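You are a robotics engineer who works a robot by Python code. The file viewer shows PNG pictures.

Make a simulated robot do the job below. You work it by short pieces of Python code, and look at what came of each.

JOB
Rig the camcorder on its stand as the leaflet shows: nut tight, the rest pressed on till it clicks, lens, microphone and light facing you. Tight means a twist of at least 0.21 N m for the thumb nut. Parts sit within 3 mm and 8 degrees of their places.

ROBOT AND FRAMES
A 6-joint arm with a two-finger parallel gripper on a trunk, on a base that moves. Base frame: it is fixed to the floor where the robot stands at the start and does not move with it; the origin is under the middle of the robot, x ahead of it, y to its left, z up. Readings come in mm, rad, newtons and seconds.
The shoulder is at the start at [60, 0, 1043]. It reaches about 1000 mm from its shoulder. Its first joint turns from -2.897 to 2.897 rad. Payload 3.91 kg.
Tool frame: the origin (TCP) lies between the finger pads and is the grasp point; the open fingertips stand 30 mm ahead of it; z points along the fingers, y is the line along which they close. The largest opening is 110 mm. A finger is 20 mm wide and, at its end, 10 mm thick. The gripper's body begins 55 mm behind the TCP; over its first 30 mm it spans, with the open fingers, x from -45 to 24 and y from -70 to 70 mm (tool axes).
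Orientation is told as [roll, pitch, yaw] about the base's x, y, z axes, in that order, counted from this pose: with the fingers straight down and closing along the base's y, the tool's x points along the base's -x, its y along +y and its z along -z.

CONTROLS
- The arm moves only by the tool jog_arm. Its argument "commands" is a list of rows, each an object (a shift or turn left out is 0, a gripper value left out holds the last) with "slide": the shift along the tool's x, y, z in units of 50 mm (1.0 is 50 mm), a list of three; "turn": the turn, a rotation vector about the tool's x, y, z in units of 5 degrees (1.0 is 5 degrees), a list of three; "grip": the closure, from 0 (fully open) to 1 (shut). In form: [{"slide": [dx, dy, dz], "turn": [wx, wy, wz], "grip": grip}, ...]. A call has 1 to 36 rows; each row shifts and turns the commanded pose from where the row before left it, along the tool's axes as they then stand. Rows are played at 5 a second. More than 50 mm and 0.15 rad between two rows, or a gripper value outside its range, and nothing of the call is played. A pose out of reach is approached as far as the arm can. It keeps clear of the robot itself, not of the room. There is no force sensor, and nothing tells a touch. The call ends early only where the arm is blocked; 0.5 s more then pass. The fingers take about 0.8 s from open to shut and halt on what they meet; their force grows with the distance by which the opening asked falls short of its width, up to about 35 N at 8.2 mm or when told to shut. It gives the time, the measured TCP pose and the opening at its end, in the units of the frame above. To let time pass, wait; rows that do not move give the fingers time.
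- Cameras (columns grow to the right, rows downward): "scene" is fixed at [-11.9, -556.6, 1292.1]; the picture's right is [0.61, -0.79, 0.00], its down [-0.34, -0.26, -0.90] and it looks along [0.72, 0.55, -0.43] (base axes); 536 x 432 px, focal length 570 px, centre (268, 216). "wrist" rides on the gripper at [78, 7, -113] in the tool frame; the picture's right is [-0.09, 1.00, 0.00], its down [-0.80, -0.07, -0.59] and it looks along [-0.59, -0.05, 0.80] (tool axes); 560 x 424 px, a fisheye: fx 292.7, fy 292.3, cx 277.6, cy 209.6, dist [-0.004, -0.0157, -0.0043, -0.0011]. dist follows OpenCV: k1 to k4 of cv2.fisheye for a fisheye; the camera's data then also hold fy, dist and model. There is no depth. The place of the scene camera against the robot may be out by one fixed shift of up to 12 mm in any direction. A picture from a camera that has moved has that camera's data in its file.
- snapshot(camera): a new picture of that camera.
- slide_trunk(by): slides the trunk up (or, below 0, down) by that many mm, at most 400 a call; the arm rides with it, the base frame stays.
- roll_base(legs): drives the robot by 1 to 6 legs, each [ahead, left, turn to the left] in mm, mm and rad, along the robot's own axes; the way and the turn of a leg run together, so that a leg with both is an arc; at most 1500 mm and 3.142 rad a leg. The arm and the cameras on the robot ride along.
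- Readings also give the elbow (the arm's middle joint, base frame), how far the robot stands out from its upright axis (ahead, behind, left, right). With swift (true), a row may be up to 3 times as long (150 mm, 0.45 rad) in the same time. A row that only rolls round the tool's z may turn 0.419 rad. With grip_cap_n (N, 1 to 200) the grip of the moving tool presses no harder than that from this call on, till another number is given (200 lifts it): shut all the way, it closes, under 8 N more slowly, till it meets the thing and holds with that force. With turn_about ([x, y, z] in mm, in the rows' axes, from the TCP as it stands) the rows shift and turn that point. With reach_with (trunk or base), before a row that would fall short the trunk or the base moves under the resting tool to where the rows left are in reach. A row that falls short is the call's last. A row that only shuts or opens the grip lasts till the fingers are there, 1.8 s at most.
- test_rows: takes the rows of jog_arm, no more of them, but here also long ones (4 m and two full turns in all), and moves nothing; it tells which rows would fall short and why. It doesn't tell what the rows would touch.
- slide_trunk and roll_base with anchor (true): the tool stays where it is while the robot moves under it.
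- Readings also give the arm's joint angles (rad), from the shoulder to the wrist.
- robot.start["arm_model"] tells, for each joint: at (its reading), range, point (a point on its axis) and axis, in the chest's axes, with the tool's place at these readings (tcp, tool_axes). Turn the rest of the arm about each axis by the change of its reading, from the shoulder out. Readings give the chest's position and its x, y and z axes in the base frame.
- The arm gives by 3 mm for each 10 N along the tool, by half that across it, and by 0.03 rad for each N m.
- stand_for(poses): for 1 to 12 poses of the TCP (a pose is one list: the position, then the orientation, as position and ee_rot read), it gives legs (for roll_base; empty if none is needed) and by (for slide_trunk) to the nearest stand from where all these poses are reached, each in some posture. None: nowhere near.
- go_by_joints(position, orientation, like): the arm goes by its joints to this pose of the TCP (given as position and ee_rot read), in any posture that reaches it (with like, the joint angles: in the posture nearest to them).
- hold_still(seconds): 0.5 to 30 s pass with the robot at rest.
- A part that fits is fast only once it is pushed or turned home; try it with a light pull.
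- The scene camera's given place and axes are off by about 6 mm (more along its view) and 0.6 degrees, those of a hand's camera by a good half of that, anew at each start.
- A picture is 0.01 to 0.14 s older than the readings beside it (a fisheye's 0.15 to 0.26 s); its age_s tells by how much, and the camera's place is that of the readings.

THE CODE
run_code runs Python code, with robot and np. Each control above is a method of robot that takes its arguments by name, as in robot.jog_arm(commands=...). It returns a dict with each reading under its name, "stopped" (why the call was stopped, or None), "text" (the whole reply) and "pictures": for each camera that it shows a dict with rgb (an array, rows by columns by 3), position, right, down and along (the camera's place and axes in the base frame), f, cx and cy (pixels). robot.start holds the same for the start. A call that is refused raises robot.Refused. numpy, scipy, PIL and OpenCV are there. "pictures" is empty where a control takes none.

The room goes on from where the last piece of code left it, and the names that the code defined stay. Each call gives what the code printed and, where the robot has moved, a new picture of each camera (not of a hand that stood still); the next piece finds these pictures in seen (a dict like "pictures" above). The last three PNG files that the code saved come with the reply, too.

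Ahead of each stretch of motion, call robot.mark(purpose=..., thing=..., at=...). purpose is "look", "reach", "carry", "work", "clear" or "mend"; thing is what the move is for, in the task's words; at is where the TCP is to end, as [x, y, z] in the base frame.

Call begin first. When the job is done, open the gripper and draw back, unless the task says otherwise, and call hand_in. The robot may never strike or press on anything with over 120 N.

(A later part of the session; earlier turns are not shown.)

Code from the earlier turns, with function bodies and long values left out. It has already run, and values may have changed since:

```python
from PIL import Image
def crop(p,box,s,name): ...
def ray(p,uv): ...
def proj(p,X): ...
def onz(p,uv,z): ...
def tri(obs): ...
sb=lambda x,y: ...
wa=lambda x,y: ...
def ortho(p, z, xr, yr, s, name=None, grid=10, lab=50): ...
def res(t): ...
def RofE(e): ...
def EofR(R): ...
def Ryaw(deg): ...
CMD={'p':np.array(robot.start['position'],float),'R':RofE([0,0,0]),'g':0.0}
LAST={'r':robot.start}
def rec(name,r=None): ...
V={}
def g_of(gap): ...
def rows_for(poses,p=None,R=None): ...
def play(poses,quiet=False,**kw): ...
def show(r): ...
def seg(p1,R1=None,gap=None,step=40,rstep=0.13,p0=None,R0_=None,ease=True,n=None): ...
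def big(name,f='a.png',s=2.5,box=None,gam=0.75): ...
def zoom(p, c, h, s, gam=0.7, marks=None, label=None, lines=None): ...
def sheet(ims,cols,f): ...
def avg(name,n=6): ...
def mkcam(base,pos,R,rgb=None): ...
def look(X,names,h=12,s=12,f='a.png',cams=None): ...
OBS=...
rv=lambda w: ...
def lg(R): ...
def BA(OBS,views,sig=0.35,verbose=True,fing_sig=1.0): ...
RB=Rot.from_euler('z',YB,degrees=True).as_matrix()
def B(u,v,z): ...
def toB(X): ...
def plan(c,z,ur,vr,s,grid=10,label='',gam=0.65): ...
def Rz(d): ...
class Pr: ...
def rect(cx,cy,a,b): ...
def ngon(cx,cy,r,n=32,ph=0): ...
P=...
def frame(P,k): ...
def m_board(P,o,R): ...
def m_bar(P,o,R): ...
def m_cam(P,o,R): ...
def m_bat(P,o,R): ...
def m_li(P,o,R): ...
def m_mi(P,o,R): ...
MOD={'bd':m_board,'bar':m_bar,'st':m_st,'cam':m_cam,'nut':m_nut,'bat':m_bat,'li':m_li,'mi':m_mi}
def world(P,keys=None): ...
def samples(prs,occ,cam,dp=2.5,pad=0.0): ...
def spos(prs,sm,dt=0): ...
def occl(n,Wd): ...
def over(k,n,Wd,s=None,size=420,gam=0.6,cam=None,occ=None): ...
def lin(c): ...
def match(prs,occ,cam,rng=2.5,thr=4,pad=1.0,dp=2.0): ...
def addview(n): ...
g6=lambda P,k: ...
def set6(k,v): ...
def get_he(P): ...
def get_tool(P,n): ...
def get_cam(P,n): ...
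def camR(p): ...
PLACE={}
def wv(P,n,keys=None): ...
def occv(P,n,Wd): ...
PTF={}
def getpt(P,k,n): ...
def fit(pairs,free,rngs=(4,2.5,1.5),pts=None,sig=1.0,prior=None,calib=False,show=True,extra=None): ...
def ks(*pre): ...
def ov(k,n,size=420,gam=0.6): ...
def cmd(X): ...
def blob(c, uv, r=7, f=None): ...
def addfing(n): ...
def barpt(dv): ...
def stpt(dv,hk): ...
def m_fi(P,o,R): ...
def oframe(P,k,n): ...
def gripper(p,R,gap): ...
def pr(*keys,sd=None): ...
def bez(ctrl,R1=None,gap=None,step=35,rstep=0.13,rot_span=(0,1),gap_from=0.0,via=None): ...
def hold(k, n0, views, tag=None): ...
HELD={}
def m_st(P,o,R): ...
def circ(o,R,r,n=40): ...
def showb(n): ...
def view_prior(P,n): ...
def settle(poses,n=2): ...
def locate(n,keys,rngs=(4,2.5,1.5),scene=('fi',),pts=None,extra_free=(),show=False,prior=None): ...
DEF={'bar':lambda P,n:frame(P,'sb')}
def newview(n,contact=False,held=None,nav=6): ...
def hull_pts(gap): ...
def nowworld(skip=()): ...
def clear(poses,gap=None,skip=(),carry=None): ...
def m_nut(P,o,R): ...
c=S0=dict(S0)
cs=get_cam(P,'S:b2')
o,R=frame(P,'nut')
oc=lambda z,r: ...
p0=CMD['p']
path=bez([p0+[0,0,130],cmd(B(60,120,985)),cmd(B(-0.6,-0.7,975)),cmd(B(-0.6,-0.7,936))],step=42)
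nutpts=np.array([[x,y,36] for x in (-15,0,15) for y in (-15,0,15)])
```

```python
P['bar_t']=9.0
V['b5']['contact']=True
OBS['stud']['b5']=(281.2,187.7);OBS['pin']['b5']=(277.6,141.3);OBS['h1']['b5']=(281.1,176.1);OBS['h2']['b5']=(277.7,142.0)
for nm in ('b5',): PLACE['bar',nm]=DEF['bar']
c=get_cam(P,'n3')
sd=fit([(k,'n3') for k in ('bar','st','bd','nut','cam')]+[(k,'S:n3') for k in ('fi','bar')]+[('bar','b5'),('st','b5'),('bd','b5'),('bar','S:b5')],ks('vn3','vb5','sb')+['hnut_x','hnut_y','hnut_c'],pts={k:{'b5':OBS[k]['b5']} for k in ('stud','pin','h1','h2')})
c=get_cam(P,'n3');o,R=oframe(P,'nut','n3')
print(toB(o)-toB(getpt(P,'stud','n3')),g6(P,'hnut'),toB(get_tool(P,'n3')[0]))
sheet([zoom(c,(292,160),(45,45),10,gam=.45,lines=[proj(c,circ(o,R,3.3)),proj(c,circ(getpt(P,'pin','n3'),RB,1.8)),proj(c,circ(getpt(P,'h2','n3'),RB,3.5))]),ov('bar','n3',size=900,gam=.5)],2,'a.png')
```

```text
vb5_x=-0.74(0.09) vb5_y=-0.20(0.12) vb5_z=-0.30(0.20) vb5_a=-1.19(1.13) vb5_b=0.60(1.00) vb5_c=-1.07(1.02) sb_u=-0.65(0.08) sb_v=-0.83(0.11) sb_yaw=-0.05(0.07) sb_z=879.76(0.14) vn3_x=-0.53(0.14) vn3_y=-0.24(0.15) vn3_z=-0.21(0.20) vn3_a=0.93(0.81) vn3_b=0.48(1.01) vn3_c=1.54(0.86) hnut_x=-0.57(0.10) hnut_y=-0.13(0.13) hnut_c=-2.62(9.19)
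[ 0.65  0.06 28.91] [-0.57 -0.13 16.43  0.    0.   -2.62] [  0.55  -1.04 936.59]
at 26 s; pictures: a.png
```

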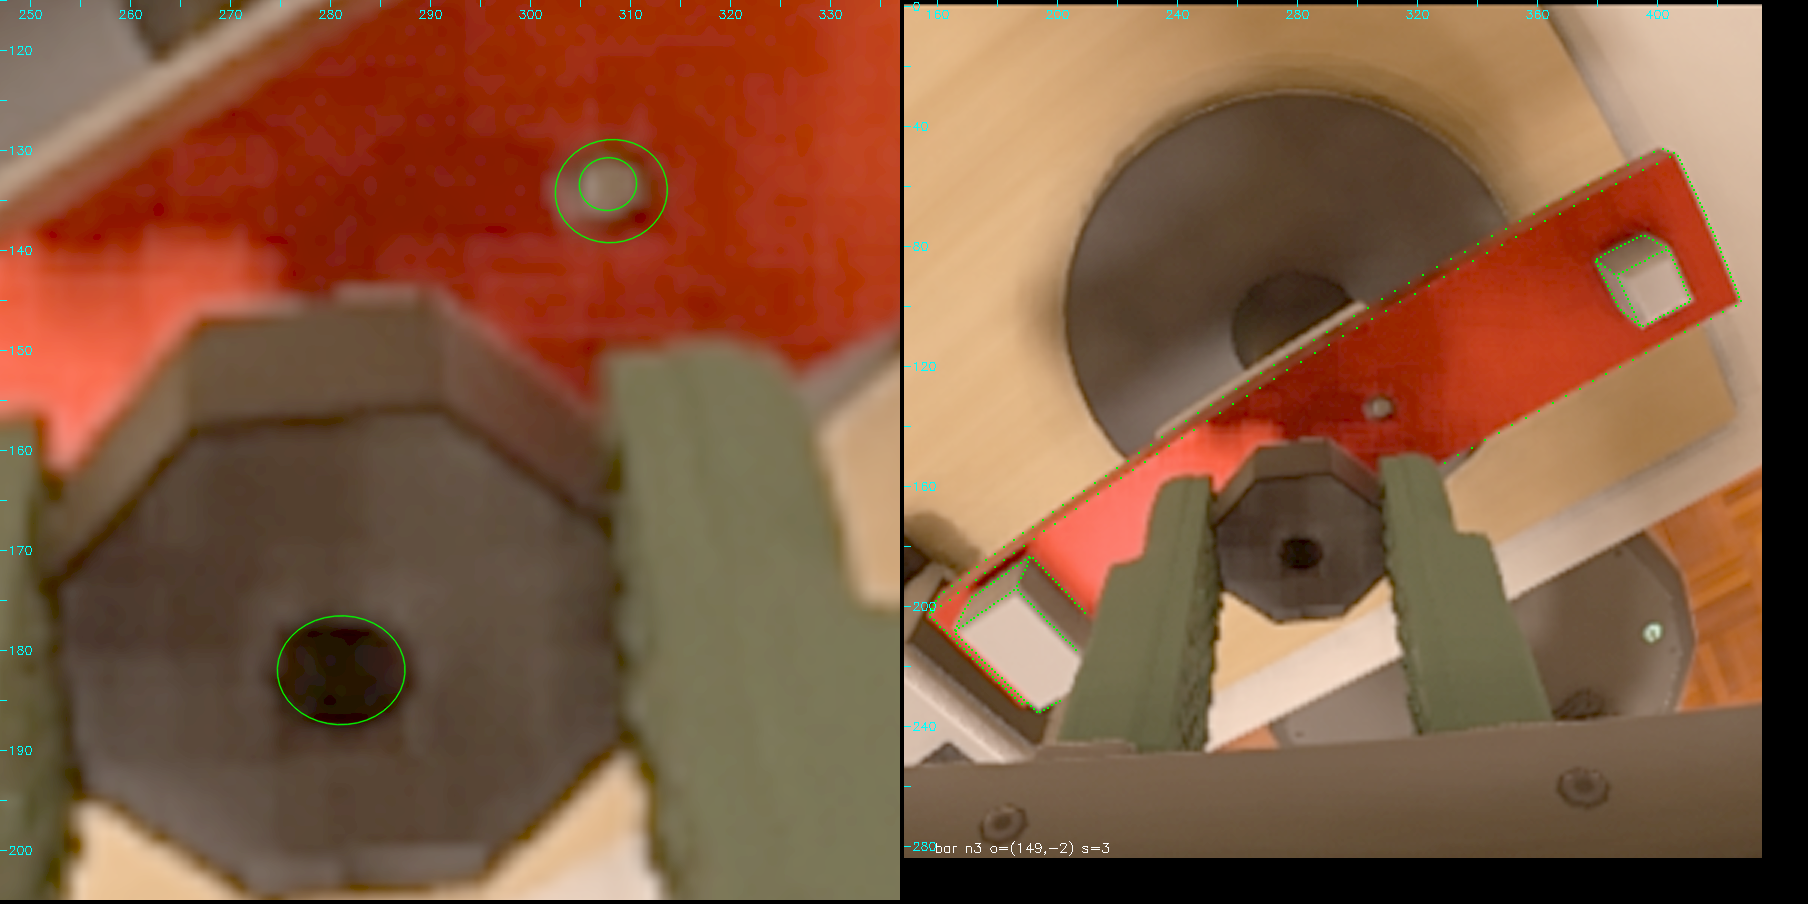

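```python
p0=CMD['p'];dl=RB@[-0.5,-0.1,0]
r=play(settle([(p0+dl+[0,0,-5],CMD['R'],None)]+seg(p0+dl+[0,0,-15],p0=p0+dl+[0,0,-5],n=3,ease=False)))
newview('n4',contact=True,held={'nut':'hnut'})
locate('n4',['bar','st','bd','cam'],scene=('fi',))
o,R=oframe(P,'nut','n4');print(toB(o)-toB(getpt(P,'stud','n4')))
sheet([ov('nut','n4',size=600,gam=.5),zoom(V['n4']['S'],(388,285),(30,30),10,gam=.5)],2,'a.png')
```

```text
t 27.3 pos [584.3, -298.0, 920.9] rpy [  0.11   0.   136.94] gap 28.7 err [ 0.03 -0.36  0.6 ] mrad [-1.46  1.36 -4.59] q7 -2.8
n4 tool(B) [ -0.4   -0.83 921.32] minus cmd [-0.55 -0.93  1.02] mrad [-1.74  2.58 -3.48]
[-0.32  0.26 13.63]
at 27 s; pictures: scene, wrist, a.png
```

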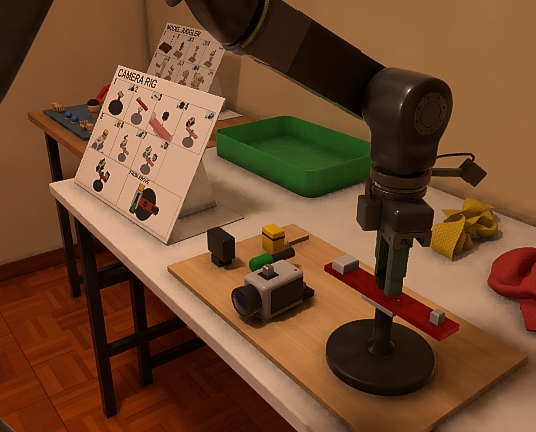

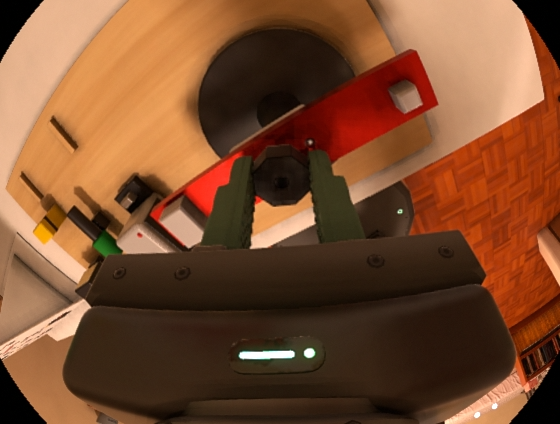

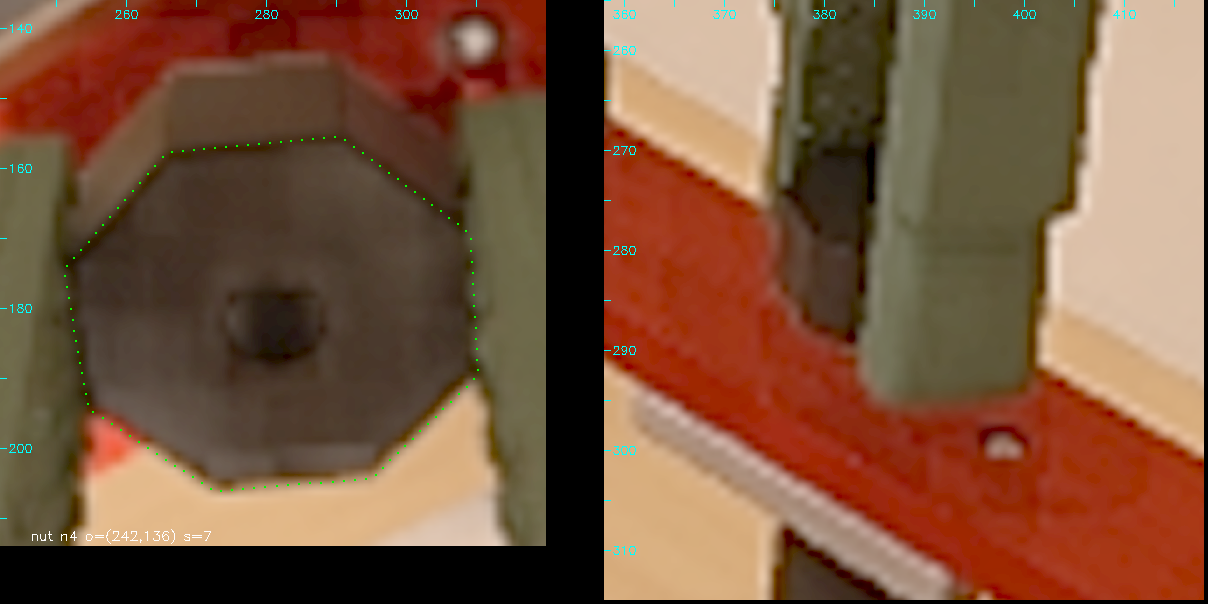

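```python
p0=CMD['p']
r=play(settle(seg(p0+RB@[0.1,-0.1,-5],n=2,ease=False)))
newview('n5',contact=True,held={'nut':'hnut'})
locate('n5',['bar','st','bd','cam'],scene=('fi',))
o,R=oframe(P,'nut','n5');print(toB(o)-toB(getpt(P,'stud','n5')))
sheet([ov('nut','n5',size=600,gam=.5),zoom(V['n5']['S'],(388,285),(30,30),10,gam=.5)],2,'a.png')
```

```text
t 28.2 pos [584.5, -299.7, 918.7] rpy [  0.23   0.   136.94] gap 28.7 err [ 0.16 -1.94  3.4 ] mrad [-2.93  2.72 -4.59] q7 -2.798
n5 tool(B) [ -0.41  -0.85 918.46] minus cmd [-0.66 -0.85  3.16] mrad [-3.08  2.41 -3.62]
[-0.33  0.22 10.78]
at 28 s; pictures: scene, wrist, a.png
```

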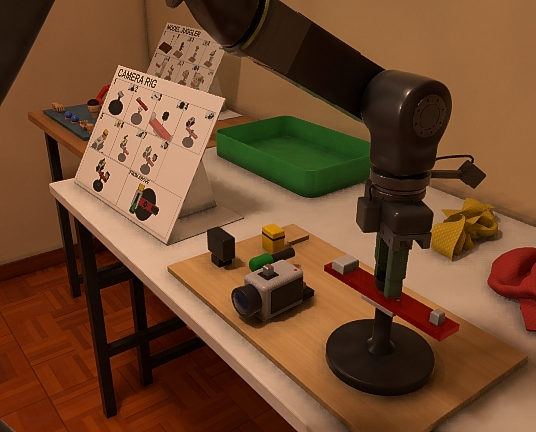

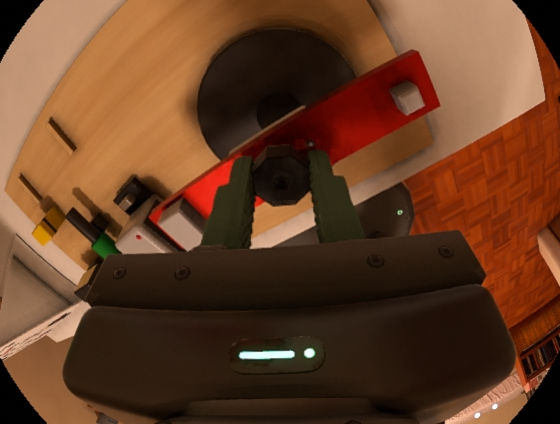

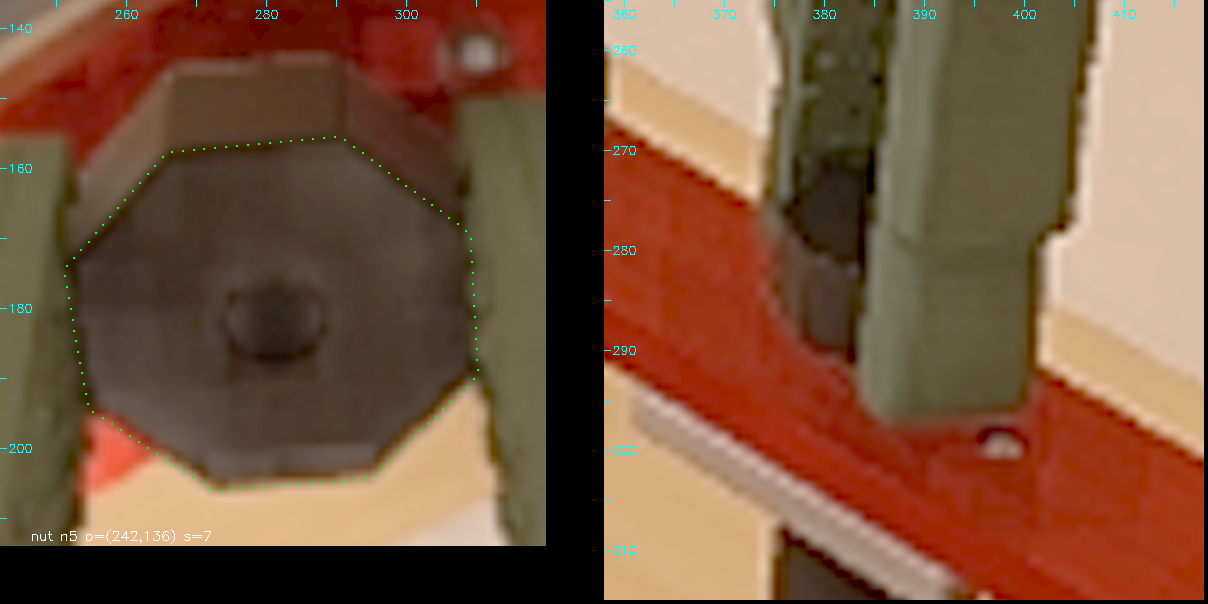

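```python
robot.mark(purpose='work',thing='thumb nut',at=B(-0.6,-0.7,915.5).tolist())
def screw(deg,dz=0.0,off=None,rate=16,tail=2,**kw):
    # clockwise from above = positive roll about the tool's z; about the nut's axis
    off=np.array([P[HT+'_x'],P[HT+'_y'],0]) if off is None else np.array(off,float)
    n=max(1,int(np.ceil(abs(deg)/rate)))
    w=np.ones(n) if n<3 else np.r_[0.45,np.ones(n-1),0.45]
    w=w/w.sum()*deg
    rows=[{'turn':[0,0,a/5]} for a in w]
    if dz:
        k=[i for i,a in enumerate(w) if abs(a)<8.4]
        for i in k: rows[i]['slide']=[0,0,-dz/50/len(k)]
        assert k
    rows+=[{'slide':[0,0,0]}]*tail
    r=robot.jog_arm(commands=rows,turn_about=off.tolist(),**kw)
    A=CMD['p']+CMD['R']@off+CMD['R']@[0,0,-dz];CMD['R']=CMD['R']@Rz(deg);CMD['p']=A-CMD['R']@off
    LAST['r']=r
    if r['stopped']: print('STOPPED',r['text'])
    show(r);return r
HT='hnut'
def nutcheck(n,pic=True):
    newview(n,contact=True,held={'nut':HT})
    locate(n,['bar','st','bd','cam','li'],scene=('fi',),rngs=(4,2.5,1.5))
    o,R=oframe(P,'nut',n);print('nut-stud',toB(o)-toB(getpt(P,'stud',n)),'nut top',o[2])
    if pic: sheet([ov('nut',n,size=560,gam=.5),ov('bar',n,size=560,gam=.5),ov('bar','S:'+n,size=560,gam=.5)],3,'a.png')
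screw(120,dz=-0.8)
nutcheck('n6')
```

```text
t 30.5 pos [584.7, -299.8, 918.4] rpy [ 0.06 -0.06 17.25] gap 28.7 err [ 1.28 -2.48  3.9 ] mrad [ 1.25 -0.66  0.8 ] q7 -0.71
n6 tool(B) [ -0.62  -1.22 917.92] minus cmd [ 0.13 -1.42  3.42] mrad [1.95 1.1  3.36]
nut-stud [ 0.49 -0.27 10.24] nut top 901.4833086219483
at 31 s; pictures: scene, wrist, a.png
```

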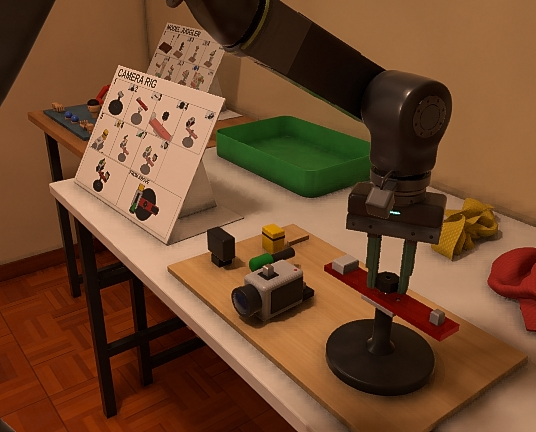

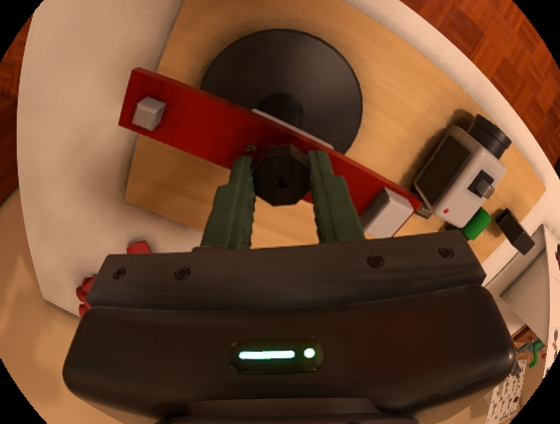

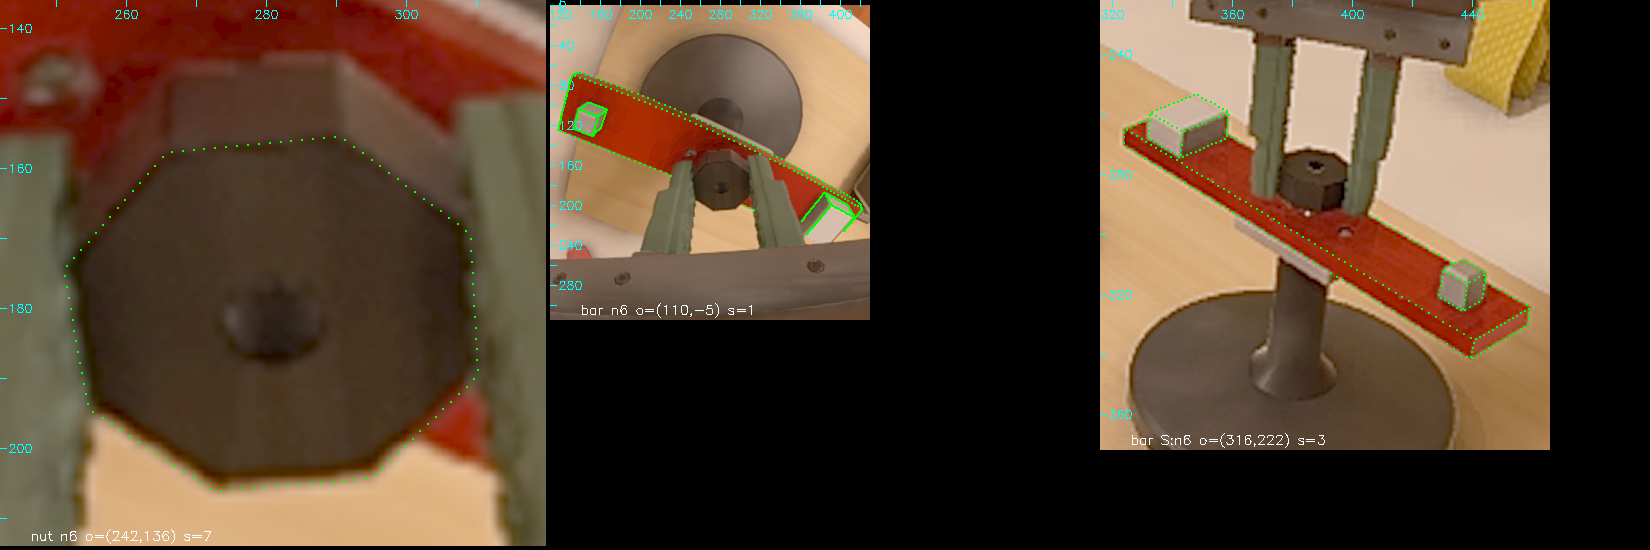

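```python
screw(200,dz=-0.5)
nutcheck('n7')
```

```text
t 33.8 pos [584.0, -298.7, 917.5] rpy [ -0.06  -0.17 177.39] gap 28.7 err [-0.58 -1.26  3.5 ] mrad [1.14 2.95 3.28] q7 2.779
n7 tool(B) [ -0.45  -0.86 917.59] minus cmd [-0.84 -1.24  3.59] mrad [0.06 3.87 7.04]
nut-stud [-0.53 -0.12  9.91] nut top 901.1574342605423
at 34 s; pictures: scene, wrist, a.png
```

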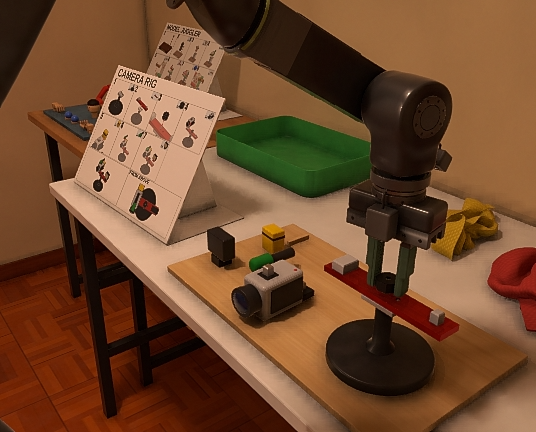

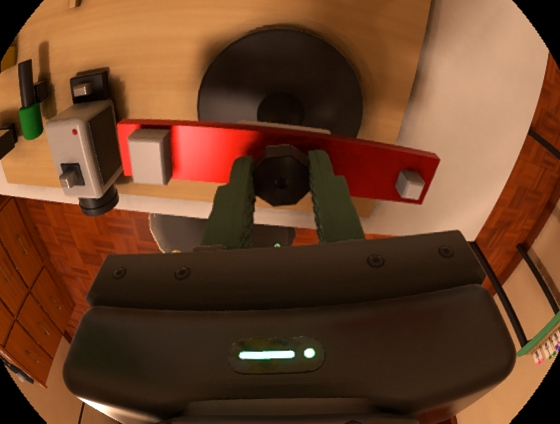

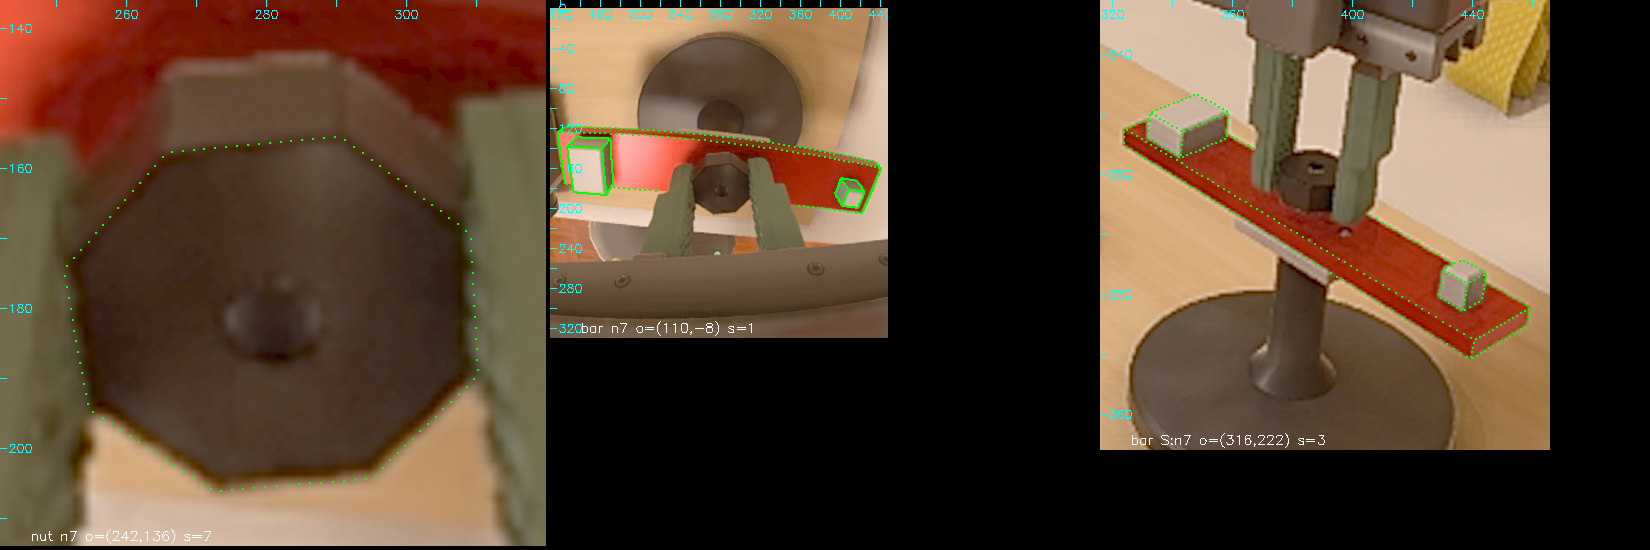

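```python
def grip_row(gap=None,g=None,**kw):
    g=g_of(gap) if g is None else g
    r=robot.jog_arm(commands=[{'grip':g}],**kw);CMD['g']=g;LAST['r']=r;return r
def rewind(deg,dz=0.,slide=(0,0),cap=200):
    off=np.array([P[HT+'_x'],P[HT+'_y'],0])
    n=int(np.ceil(abs(deg)/22));w=np.r_[0.3,0.8,np.ones(n-2),0.8,0.3];w=w/w.sum()*deg
    rows=[{'grip':g_of(43)}]+[{'turn':[0,0,-a/5]} for a in w]
    if dz or any(slide): rows[-1]['slide']=[slide[0]/50,slide[1]/50,-dz/50]
    rows+=[{'slide':[0,0,0]},{'grip':1.0}]
    r=robot.jog_arm(commands=rows,turn_about=off.tolist(),grip_cap_n=cap)
    A=CMD['p']+CMD['R']@off+CMD['R']@Rz(-deg+w[-1])@[slide[0],slide[1],-dz];CMD['R']=CMD['R']@Rz(-deg);CMD['p']=A-CMD['R']@off
    LAST['r']=r;CMD['g']=1.0
    if r['stopped']: print('STOPPED',r['text'])
    show(r)
rewind(315.3,dz=0.8,cap=22)
newview('n8',contact=True)
locate('n8',['bar','st','bd','cam','li'],scene=('fi',))
# nut pose on the stud
P.update(sn_u=-0.6,sn_v=-0.7,sn_z=901.1,sn_yaw=np.degrees(lg(RB.T@oframe(P,'nut','n7')[1])[2])%45)
PLACE['nut','n8']=lambda P,n:frame(P,'sn')
fit([('nut','n8'),('nut','S:n8')],ks('sn'))
sheet([ov('nut','n8',size=560,gam=.5),ov('nut','S:n8',size=560,gam=.5),ov('li','n7',size=560,gam=.5),ov('cam','n7',size=560,gam=.5),ov('mi','n7',size=560,gam=.5),ov('li','n3',size=560,gam=.5)],3,'a.png')
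```

```text
t 39.5 pos [583.6, -297.9, 916.8] rpy [ -0.11  -0.06 132.7 ] gap 28.9 err [-0.7  -0.11  2.  ] mrad [ 2.09 -0.8   3.44] q7 -2.728
n8 tool(B) [ -0.69  -0.86 916.06] minus cmd [-0.9  -0.83  1.26] mrad [4.06 0.24 3.47]
sn_u=-0.62(0.34) sn_v=-0.73(0.27) sn_z=901.84(0.56) sn_yaw=13.37(1.31)
at 39 s; pictures: scene, wrist, a.png
```

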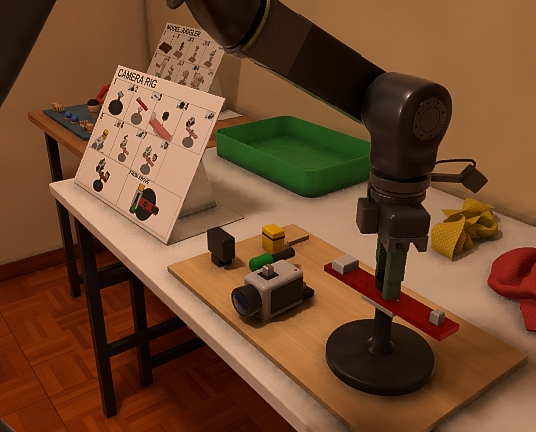

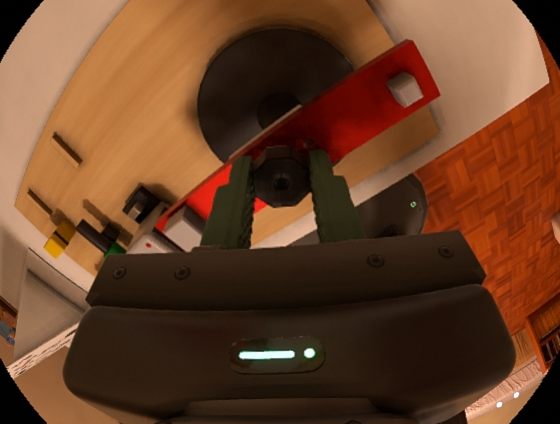

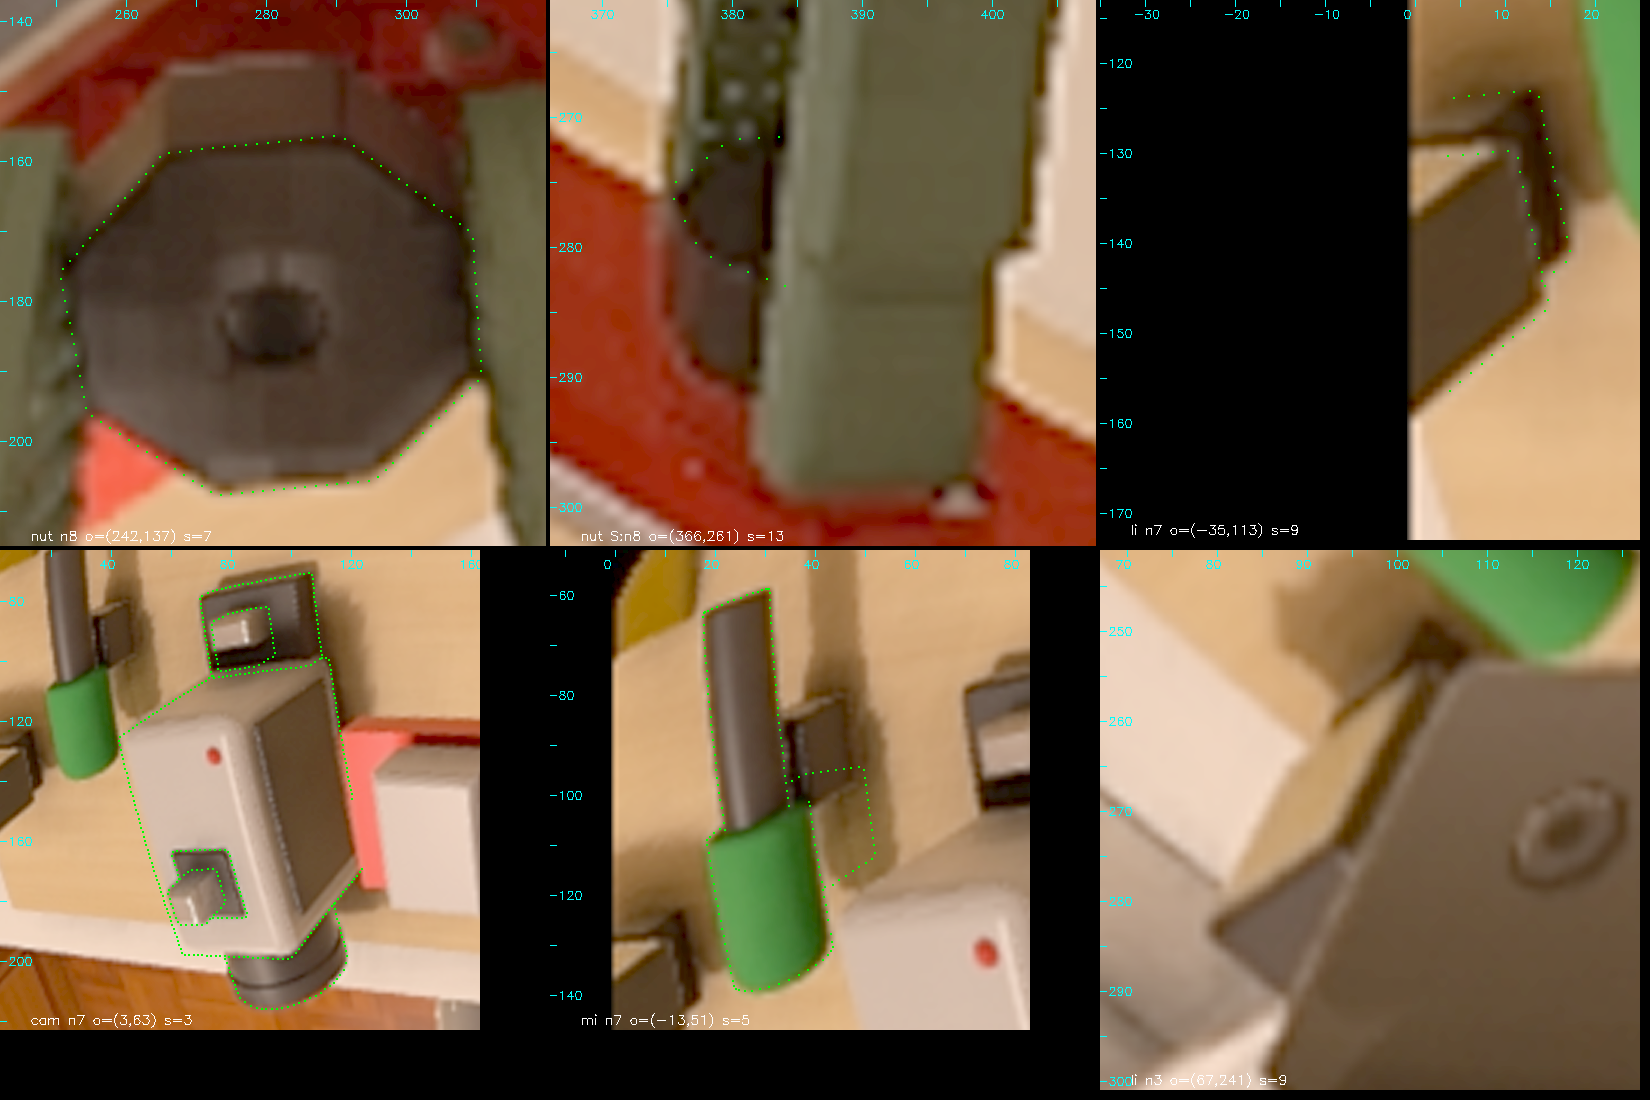

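```python
P['sn_z']=901.15
hold('nut','n8',['n8'],tag='hn2');HT='hn2';print(g6(P,HT))
screw(200,dz=-3.0)
nutcheck('n9')
```

```text
[ 0.02 -0.1  14.91  0.    0.    0.  ]
t 42.7 pos [583.8, -298.3, 915.7] rpy [ -0.11  -0.23 -67.55] gap 28.9 err [-0.69 -0.58  3.9 ] mrad [-4.46  0.32 -0.91] q7 0.775
n9 tool(B) [ -0.33  -0.87 914.66] minus cmd [-0.71 -0.95  2.86] mrad [-4.35  0.27 -1.02]
nut-stud [ 0.14 -0.25  8.51] nut top 899.7526023905069
at 43 s; pictures: scene, wrist, a.png
```

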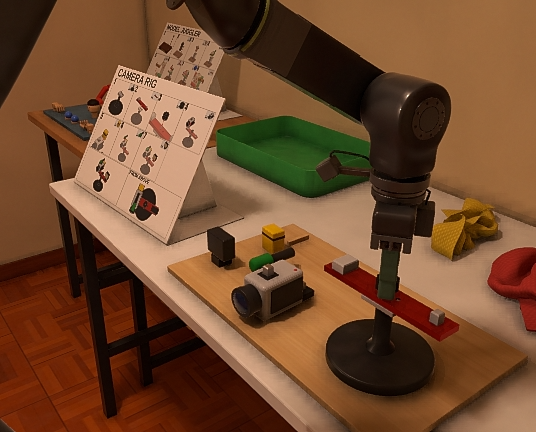

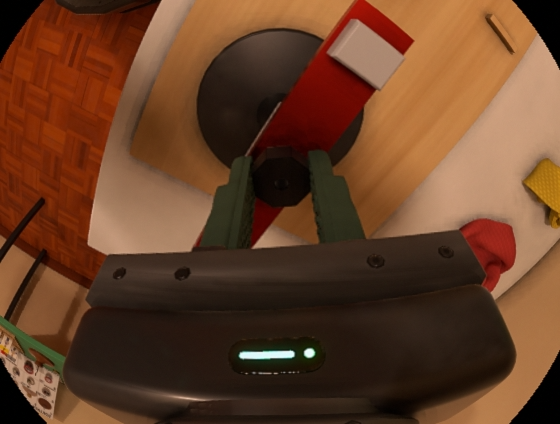

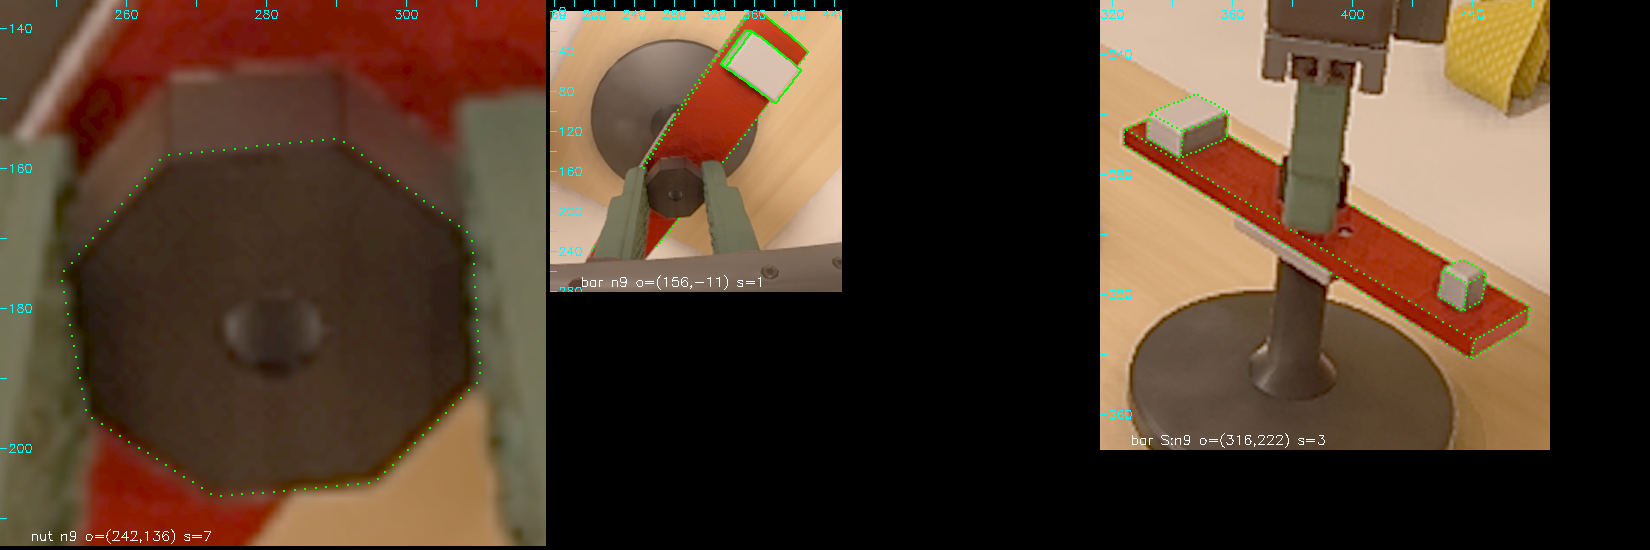

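```python
def nutcheck(n,pic=True):
    newview(n,contact=True)
    t='q'+n
    set6(t,g6(P,HT));HELD[t]=HELD[HT]
    P[t+'_by']=0.
    def fn(P,m):
        p,Rt=get_tool(P,m);d=g6(P,t);return p+Rt@d[:3],Rt@rv(d[3:]/1000)@HELD[t]
    def fb(P,m):
        o,R=frame(P,'sb');return o,R@Rz(P[t+'_by'])
    PLACE['nut',n]=fn;PLACE['bar',n]=fb
    P[t+'_x0']=0
    sd=fit([(k,n) for k in ('bar','st','bd','cam','li','nut')]+[(k,'S:'+n) for k in ('fi','bar')],ks('v'+n)+[t+'_by',t+'_c',t+'_z'],rngs=(4,2.5,1.5),show=False,prior={t+'_c':(0,200)})
    p,R=get_tool(P,n);o,_=fn(P,n)
    print(n,'tool',toB(p),'-cmd',(p-V[n]['cp'])@RB,'lag mrad',round(1000*lg(R@V[n]['cR'].T)[2],1),'| bar yaw',round(P[t+'_by'],2),'| nut twist deg',round(np.degrees(P[t+'_c']/1000),2),'+-',round(np.degrees(sd[t+'_c']/1000),2),'nut top',round(o[2],2),'gap',V[n]['gap'])
    if pic: sheet([ov('nut',n,size=560,gam=.5),ov('bar',n,size=560,gam=.5),ov('bar','S:'+n,size=560,gam=.5)],3,'a.png')
nutcheck('n9b',False)
screw(60,rate=12)
nutcheck('n10')
```

```text
n9b tool [ -0.35  -0.87 914.65] -cmd [-0.74 -0.95  2.85] lag mrad -0.9 | bar yaw 0.04 | nut twist deg 0.55 +- 1.66 nut top 900.38 gap 28.9
t 44.4 pos [583.5, -298.4, 915.5] rpy [  -0.23   -0.17 -127.77] gap 28.9 err [-0.96 -0.59  3.7 ] mrad [ 0.07  5.   -4.71] q7 1.824
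n10 tool [ -0.68  -0.94 915.11] -cmd [-1.05 -0.92  3.31] lag mrad -3.1 | bar yaw -0.26 | nut twist deg 0.46 +- 1.64 nut top 900.73 gap 28.9
at 44 s; pictures: scene, wrist, a.png
```

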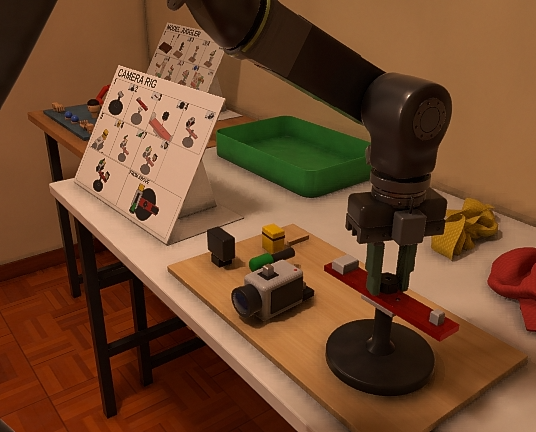

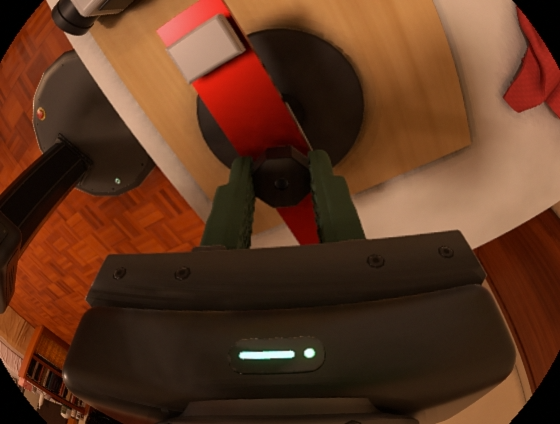

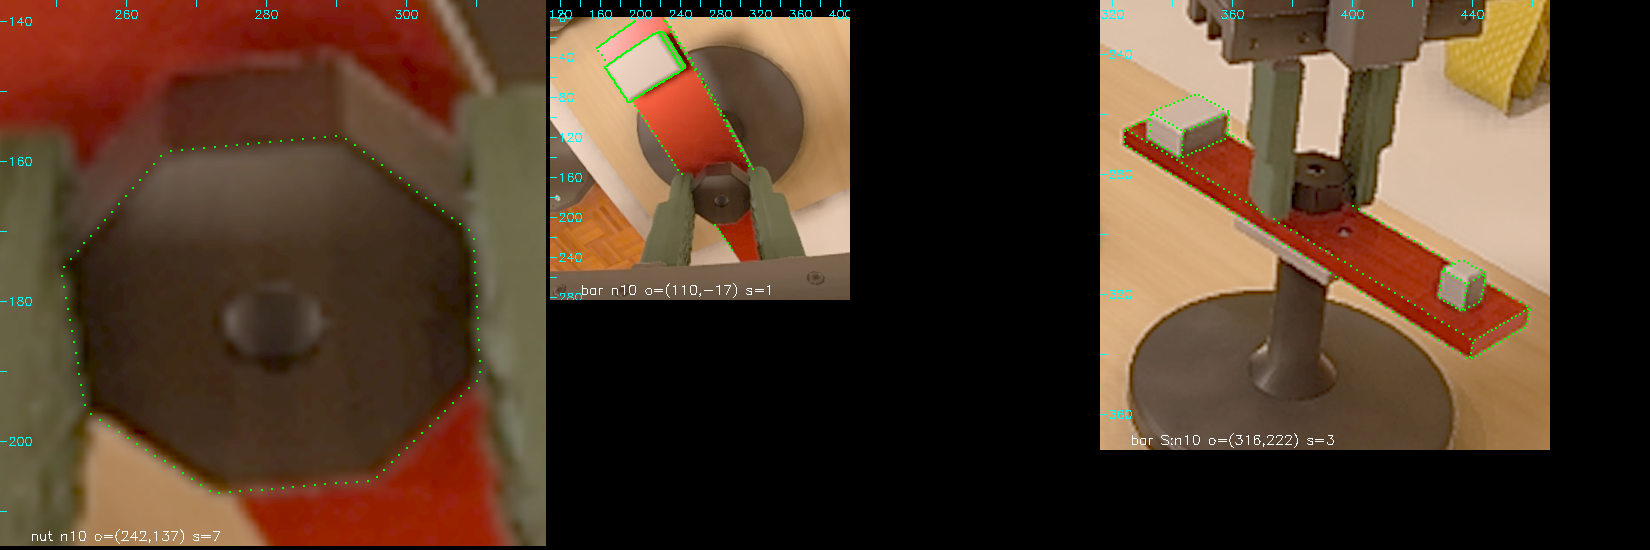

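```python
screw(63,rate=12)
nutcheck('n11')
```

```text
t 46.3 pos [583.4, -298.1, 915.4] rpy [ -0.06  -0.11 169.08] gap 28.9 err [-0.95 -0.27  3.6 ] mrad [ 1.35  1.78 -7.33] q7 2.923
n11 tool [ -0.65  -0.91 915.15] -cmd [-0.92 -0.85  3.35] lag mrad -1.8 | bar yaw 0.03 | nut twist deg 0.15 +- 1.33 nut top 900.88 gap 28.9
at 46 s; pictures: scene, wrist, a.png
```

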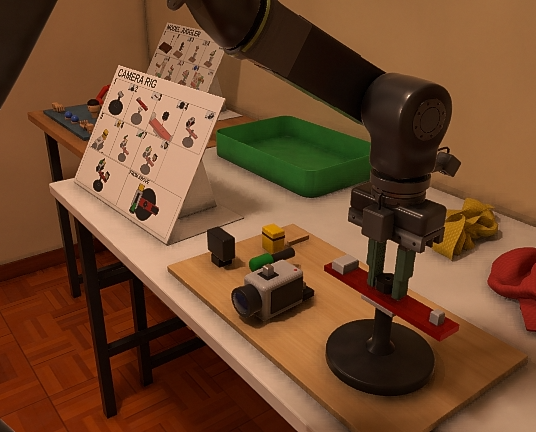

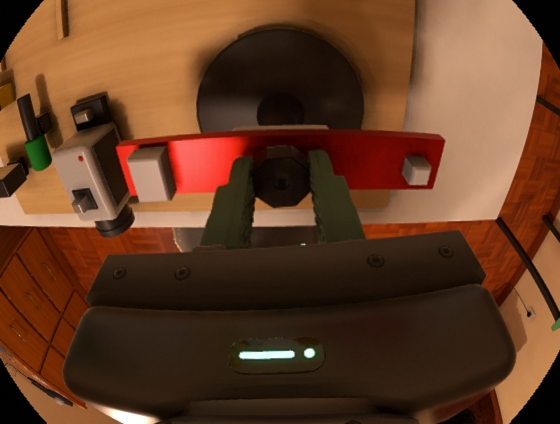

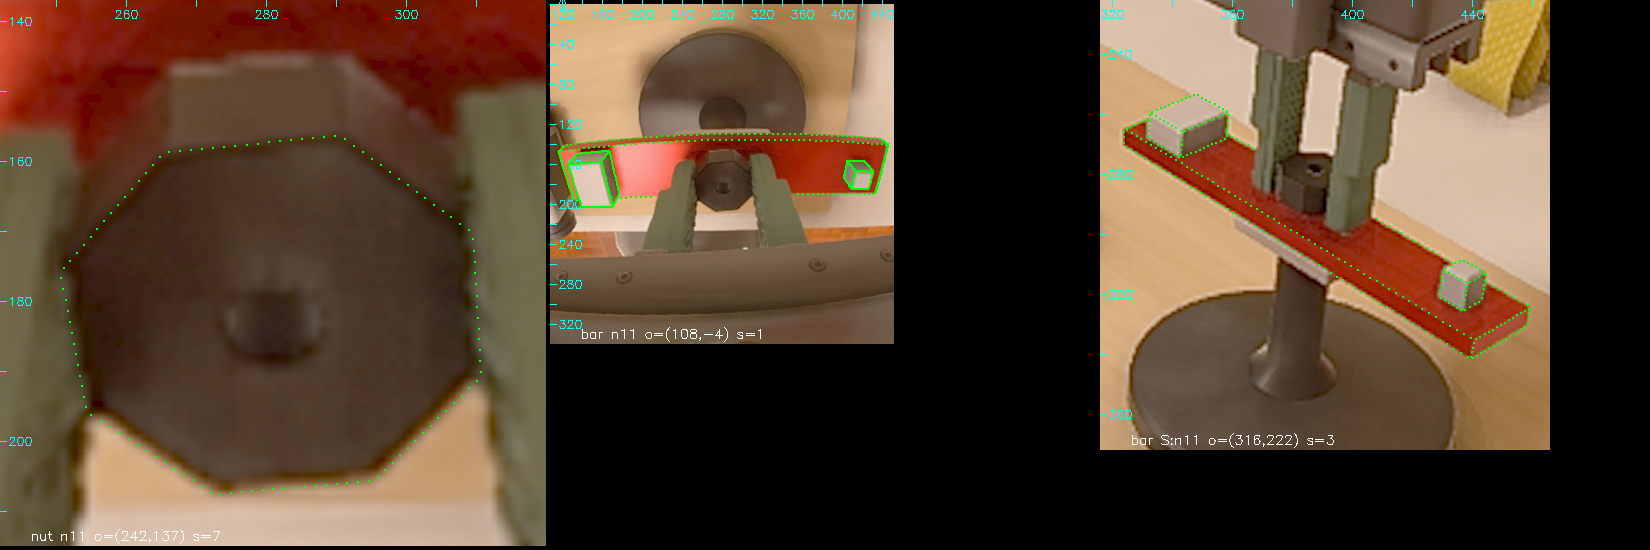

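```python
rewind(315,dz=1.6,cap=22)
def measure(n):
    t='q'+n;p,R=get_tool(P,n)
    return 1000*lg(R@V[n]['cR'].T)[2],P[t+'_by'],np.degrees(P[t+'_c']/1000),V[n]['gap']
nutcheck('n12',False)
k=13
for i,(deg,dz) in enumerate([(70,-2.8),(50,0),(50,0),(50,0),(50,0),(45,0)]):
    screw(deg,dz=dz,rate=12);n=f'n{k}';k+=1;nutcheck(n)
    lag,by,tw,gap=measure(n)
    if lag>9 or abs(by)>0.8 or abs(tw)>2.5 or gap>29.3: break
```

```text
t 51.8 pos [584.5, -297.0, 915.1] rpy [  0.    -0.23 124.73] gap 29.0 err [0.21 0.78 1.7 ] mrad [3.29 2.27 4.07] q7 -2.587
n12 tool [ -0.52  -0.84 914.63] -cmd [-0.72 -0.82  1.23] lag mrad 3.5 | bar yaw 0.04 | nut twist deg 0.72 +- 1.29 nut top 900.77 gap 29.0
t 53.7 pos [584.8, -297.0, 914.9] rpy [-0.06 -0.17 54.2 ] gap 28.8 err [0.48 0.66 4.3 ] mrad [ 1.85 -2.56 -5.21] q7 -1.358
n13 tool [ -0.46  -0.92 914.42] -cmd [-0.66 -1.01  3.82] lag mrad -4.5 | bar yaw -0.11 | nut twist deg 1.21 +- 1.52 nut top 900.41 gap 28.8
t 55.4 pos [584.9, -297.1, 914.8] rpy [-0.11 -0.06  4.41] gap 28.8 err [0.5  0.53 4.2 ] mrad [-1.92 -1.15 -1.54] q7 -0.483
n14 tool [ -0.71  -0.68 914.51] -cmd [-0.98 -0.83  3.91] lag mrad -0.1 | bar yaw 0.13 | nut twist deg 1.1 +- 1.34 nut top 900.56 gap 28.8
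t 57.1 pos [584.8, -297.3, 914.6] rpy [ -0.11  -0.23 -45.78] gap 28.8 err [0.32 0.38 4.  ] mrad [-4.26 -1.37 -4.88] q7 0.393
n15 tool [ -0.43  -0.78 913.83] -cmd [-0.79 -0.89  3.23] lag mrad -3.9 | bar yaw 0.02 | nut twist deg 0.88 +- 1.38 nut top 899.94 gap 28.8
t 58.8 pos [583.3, -297.7, 914.6] rpy [  0.    -0.23 -95.63] gap 28.8 err [-1.19  0.07  4.  ] mrad [-3.98  0.39 -2.21] q7 1.264
n16 tool [ -0.56  -1.01 913.63] -cmd [-0.95 -1.05  3.03] lag mrad -1.7 | bar yaw 0.01 | nut twist deg 1.09 +- 1.73 nut top 899.54 gap 28.8
t 60.5 pos [583.2, -297.6, 914.4] rpy [  -0.06   -0.17 -145.53] gap 28.8 err [-1.23  0.23  3.8 ] mrad [-0.87  3.04 -0.55] q7 2.133
n17 tool [ -0.5   -0.86 914.  ] -cmd [-0.85 -0.82  3.4 ] lag mrad 0.2 | bar yaw -0.03 | nut twist deg 1.02 +- 1.7 nut top 900.05 gap 28.8
t 62.0 pos [583.1, -297.5, 914.3] rpy [  0.06  -0.17 169.42] gap 28.8 err [-1.25  0.33  3.7 ] mrad [-0.43  3.13 -1.33] q7 2.916
n18 tool [ -0.63  -0.84 913.83] -cmd [-0.91 -0.78  3.23] lag mrad 2.8 | bar yaw 0.04 | nut twist deg 0.77 +- 1.34 nut top 899.92 gap 28.8
at 62 s; pictures: scene, wrist, a.png
```

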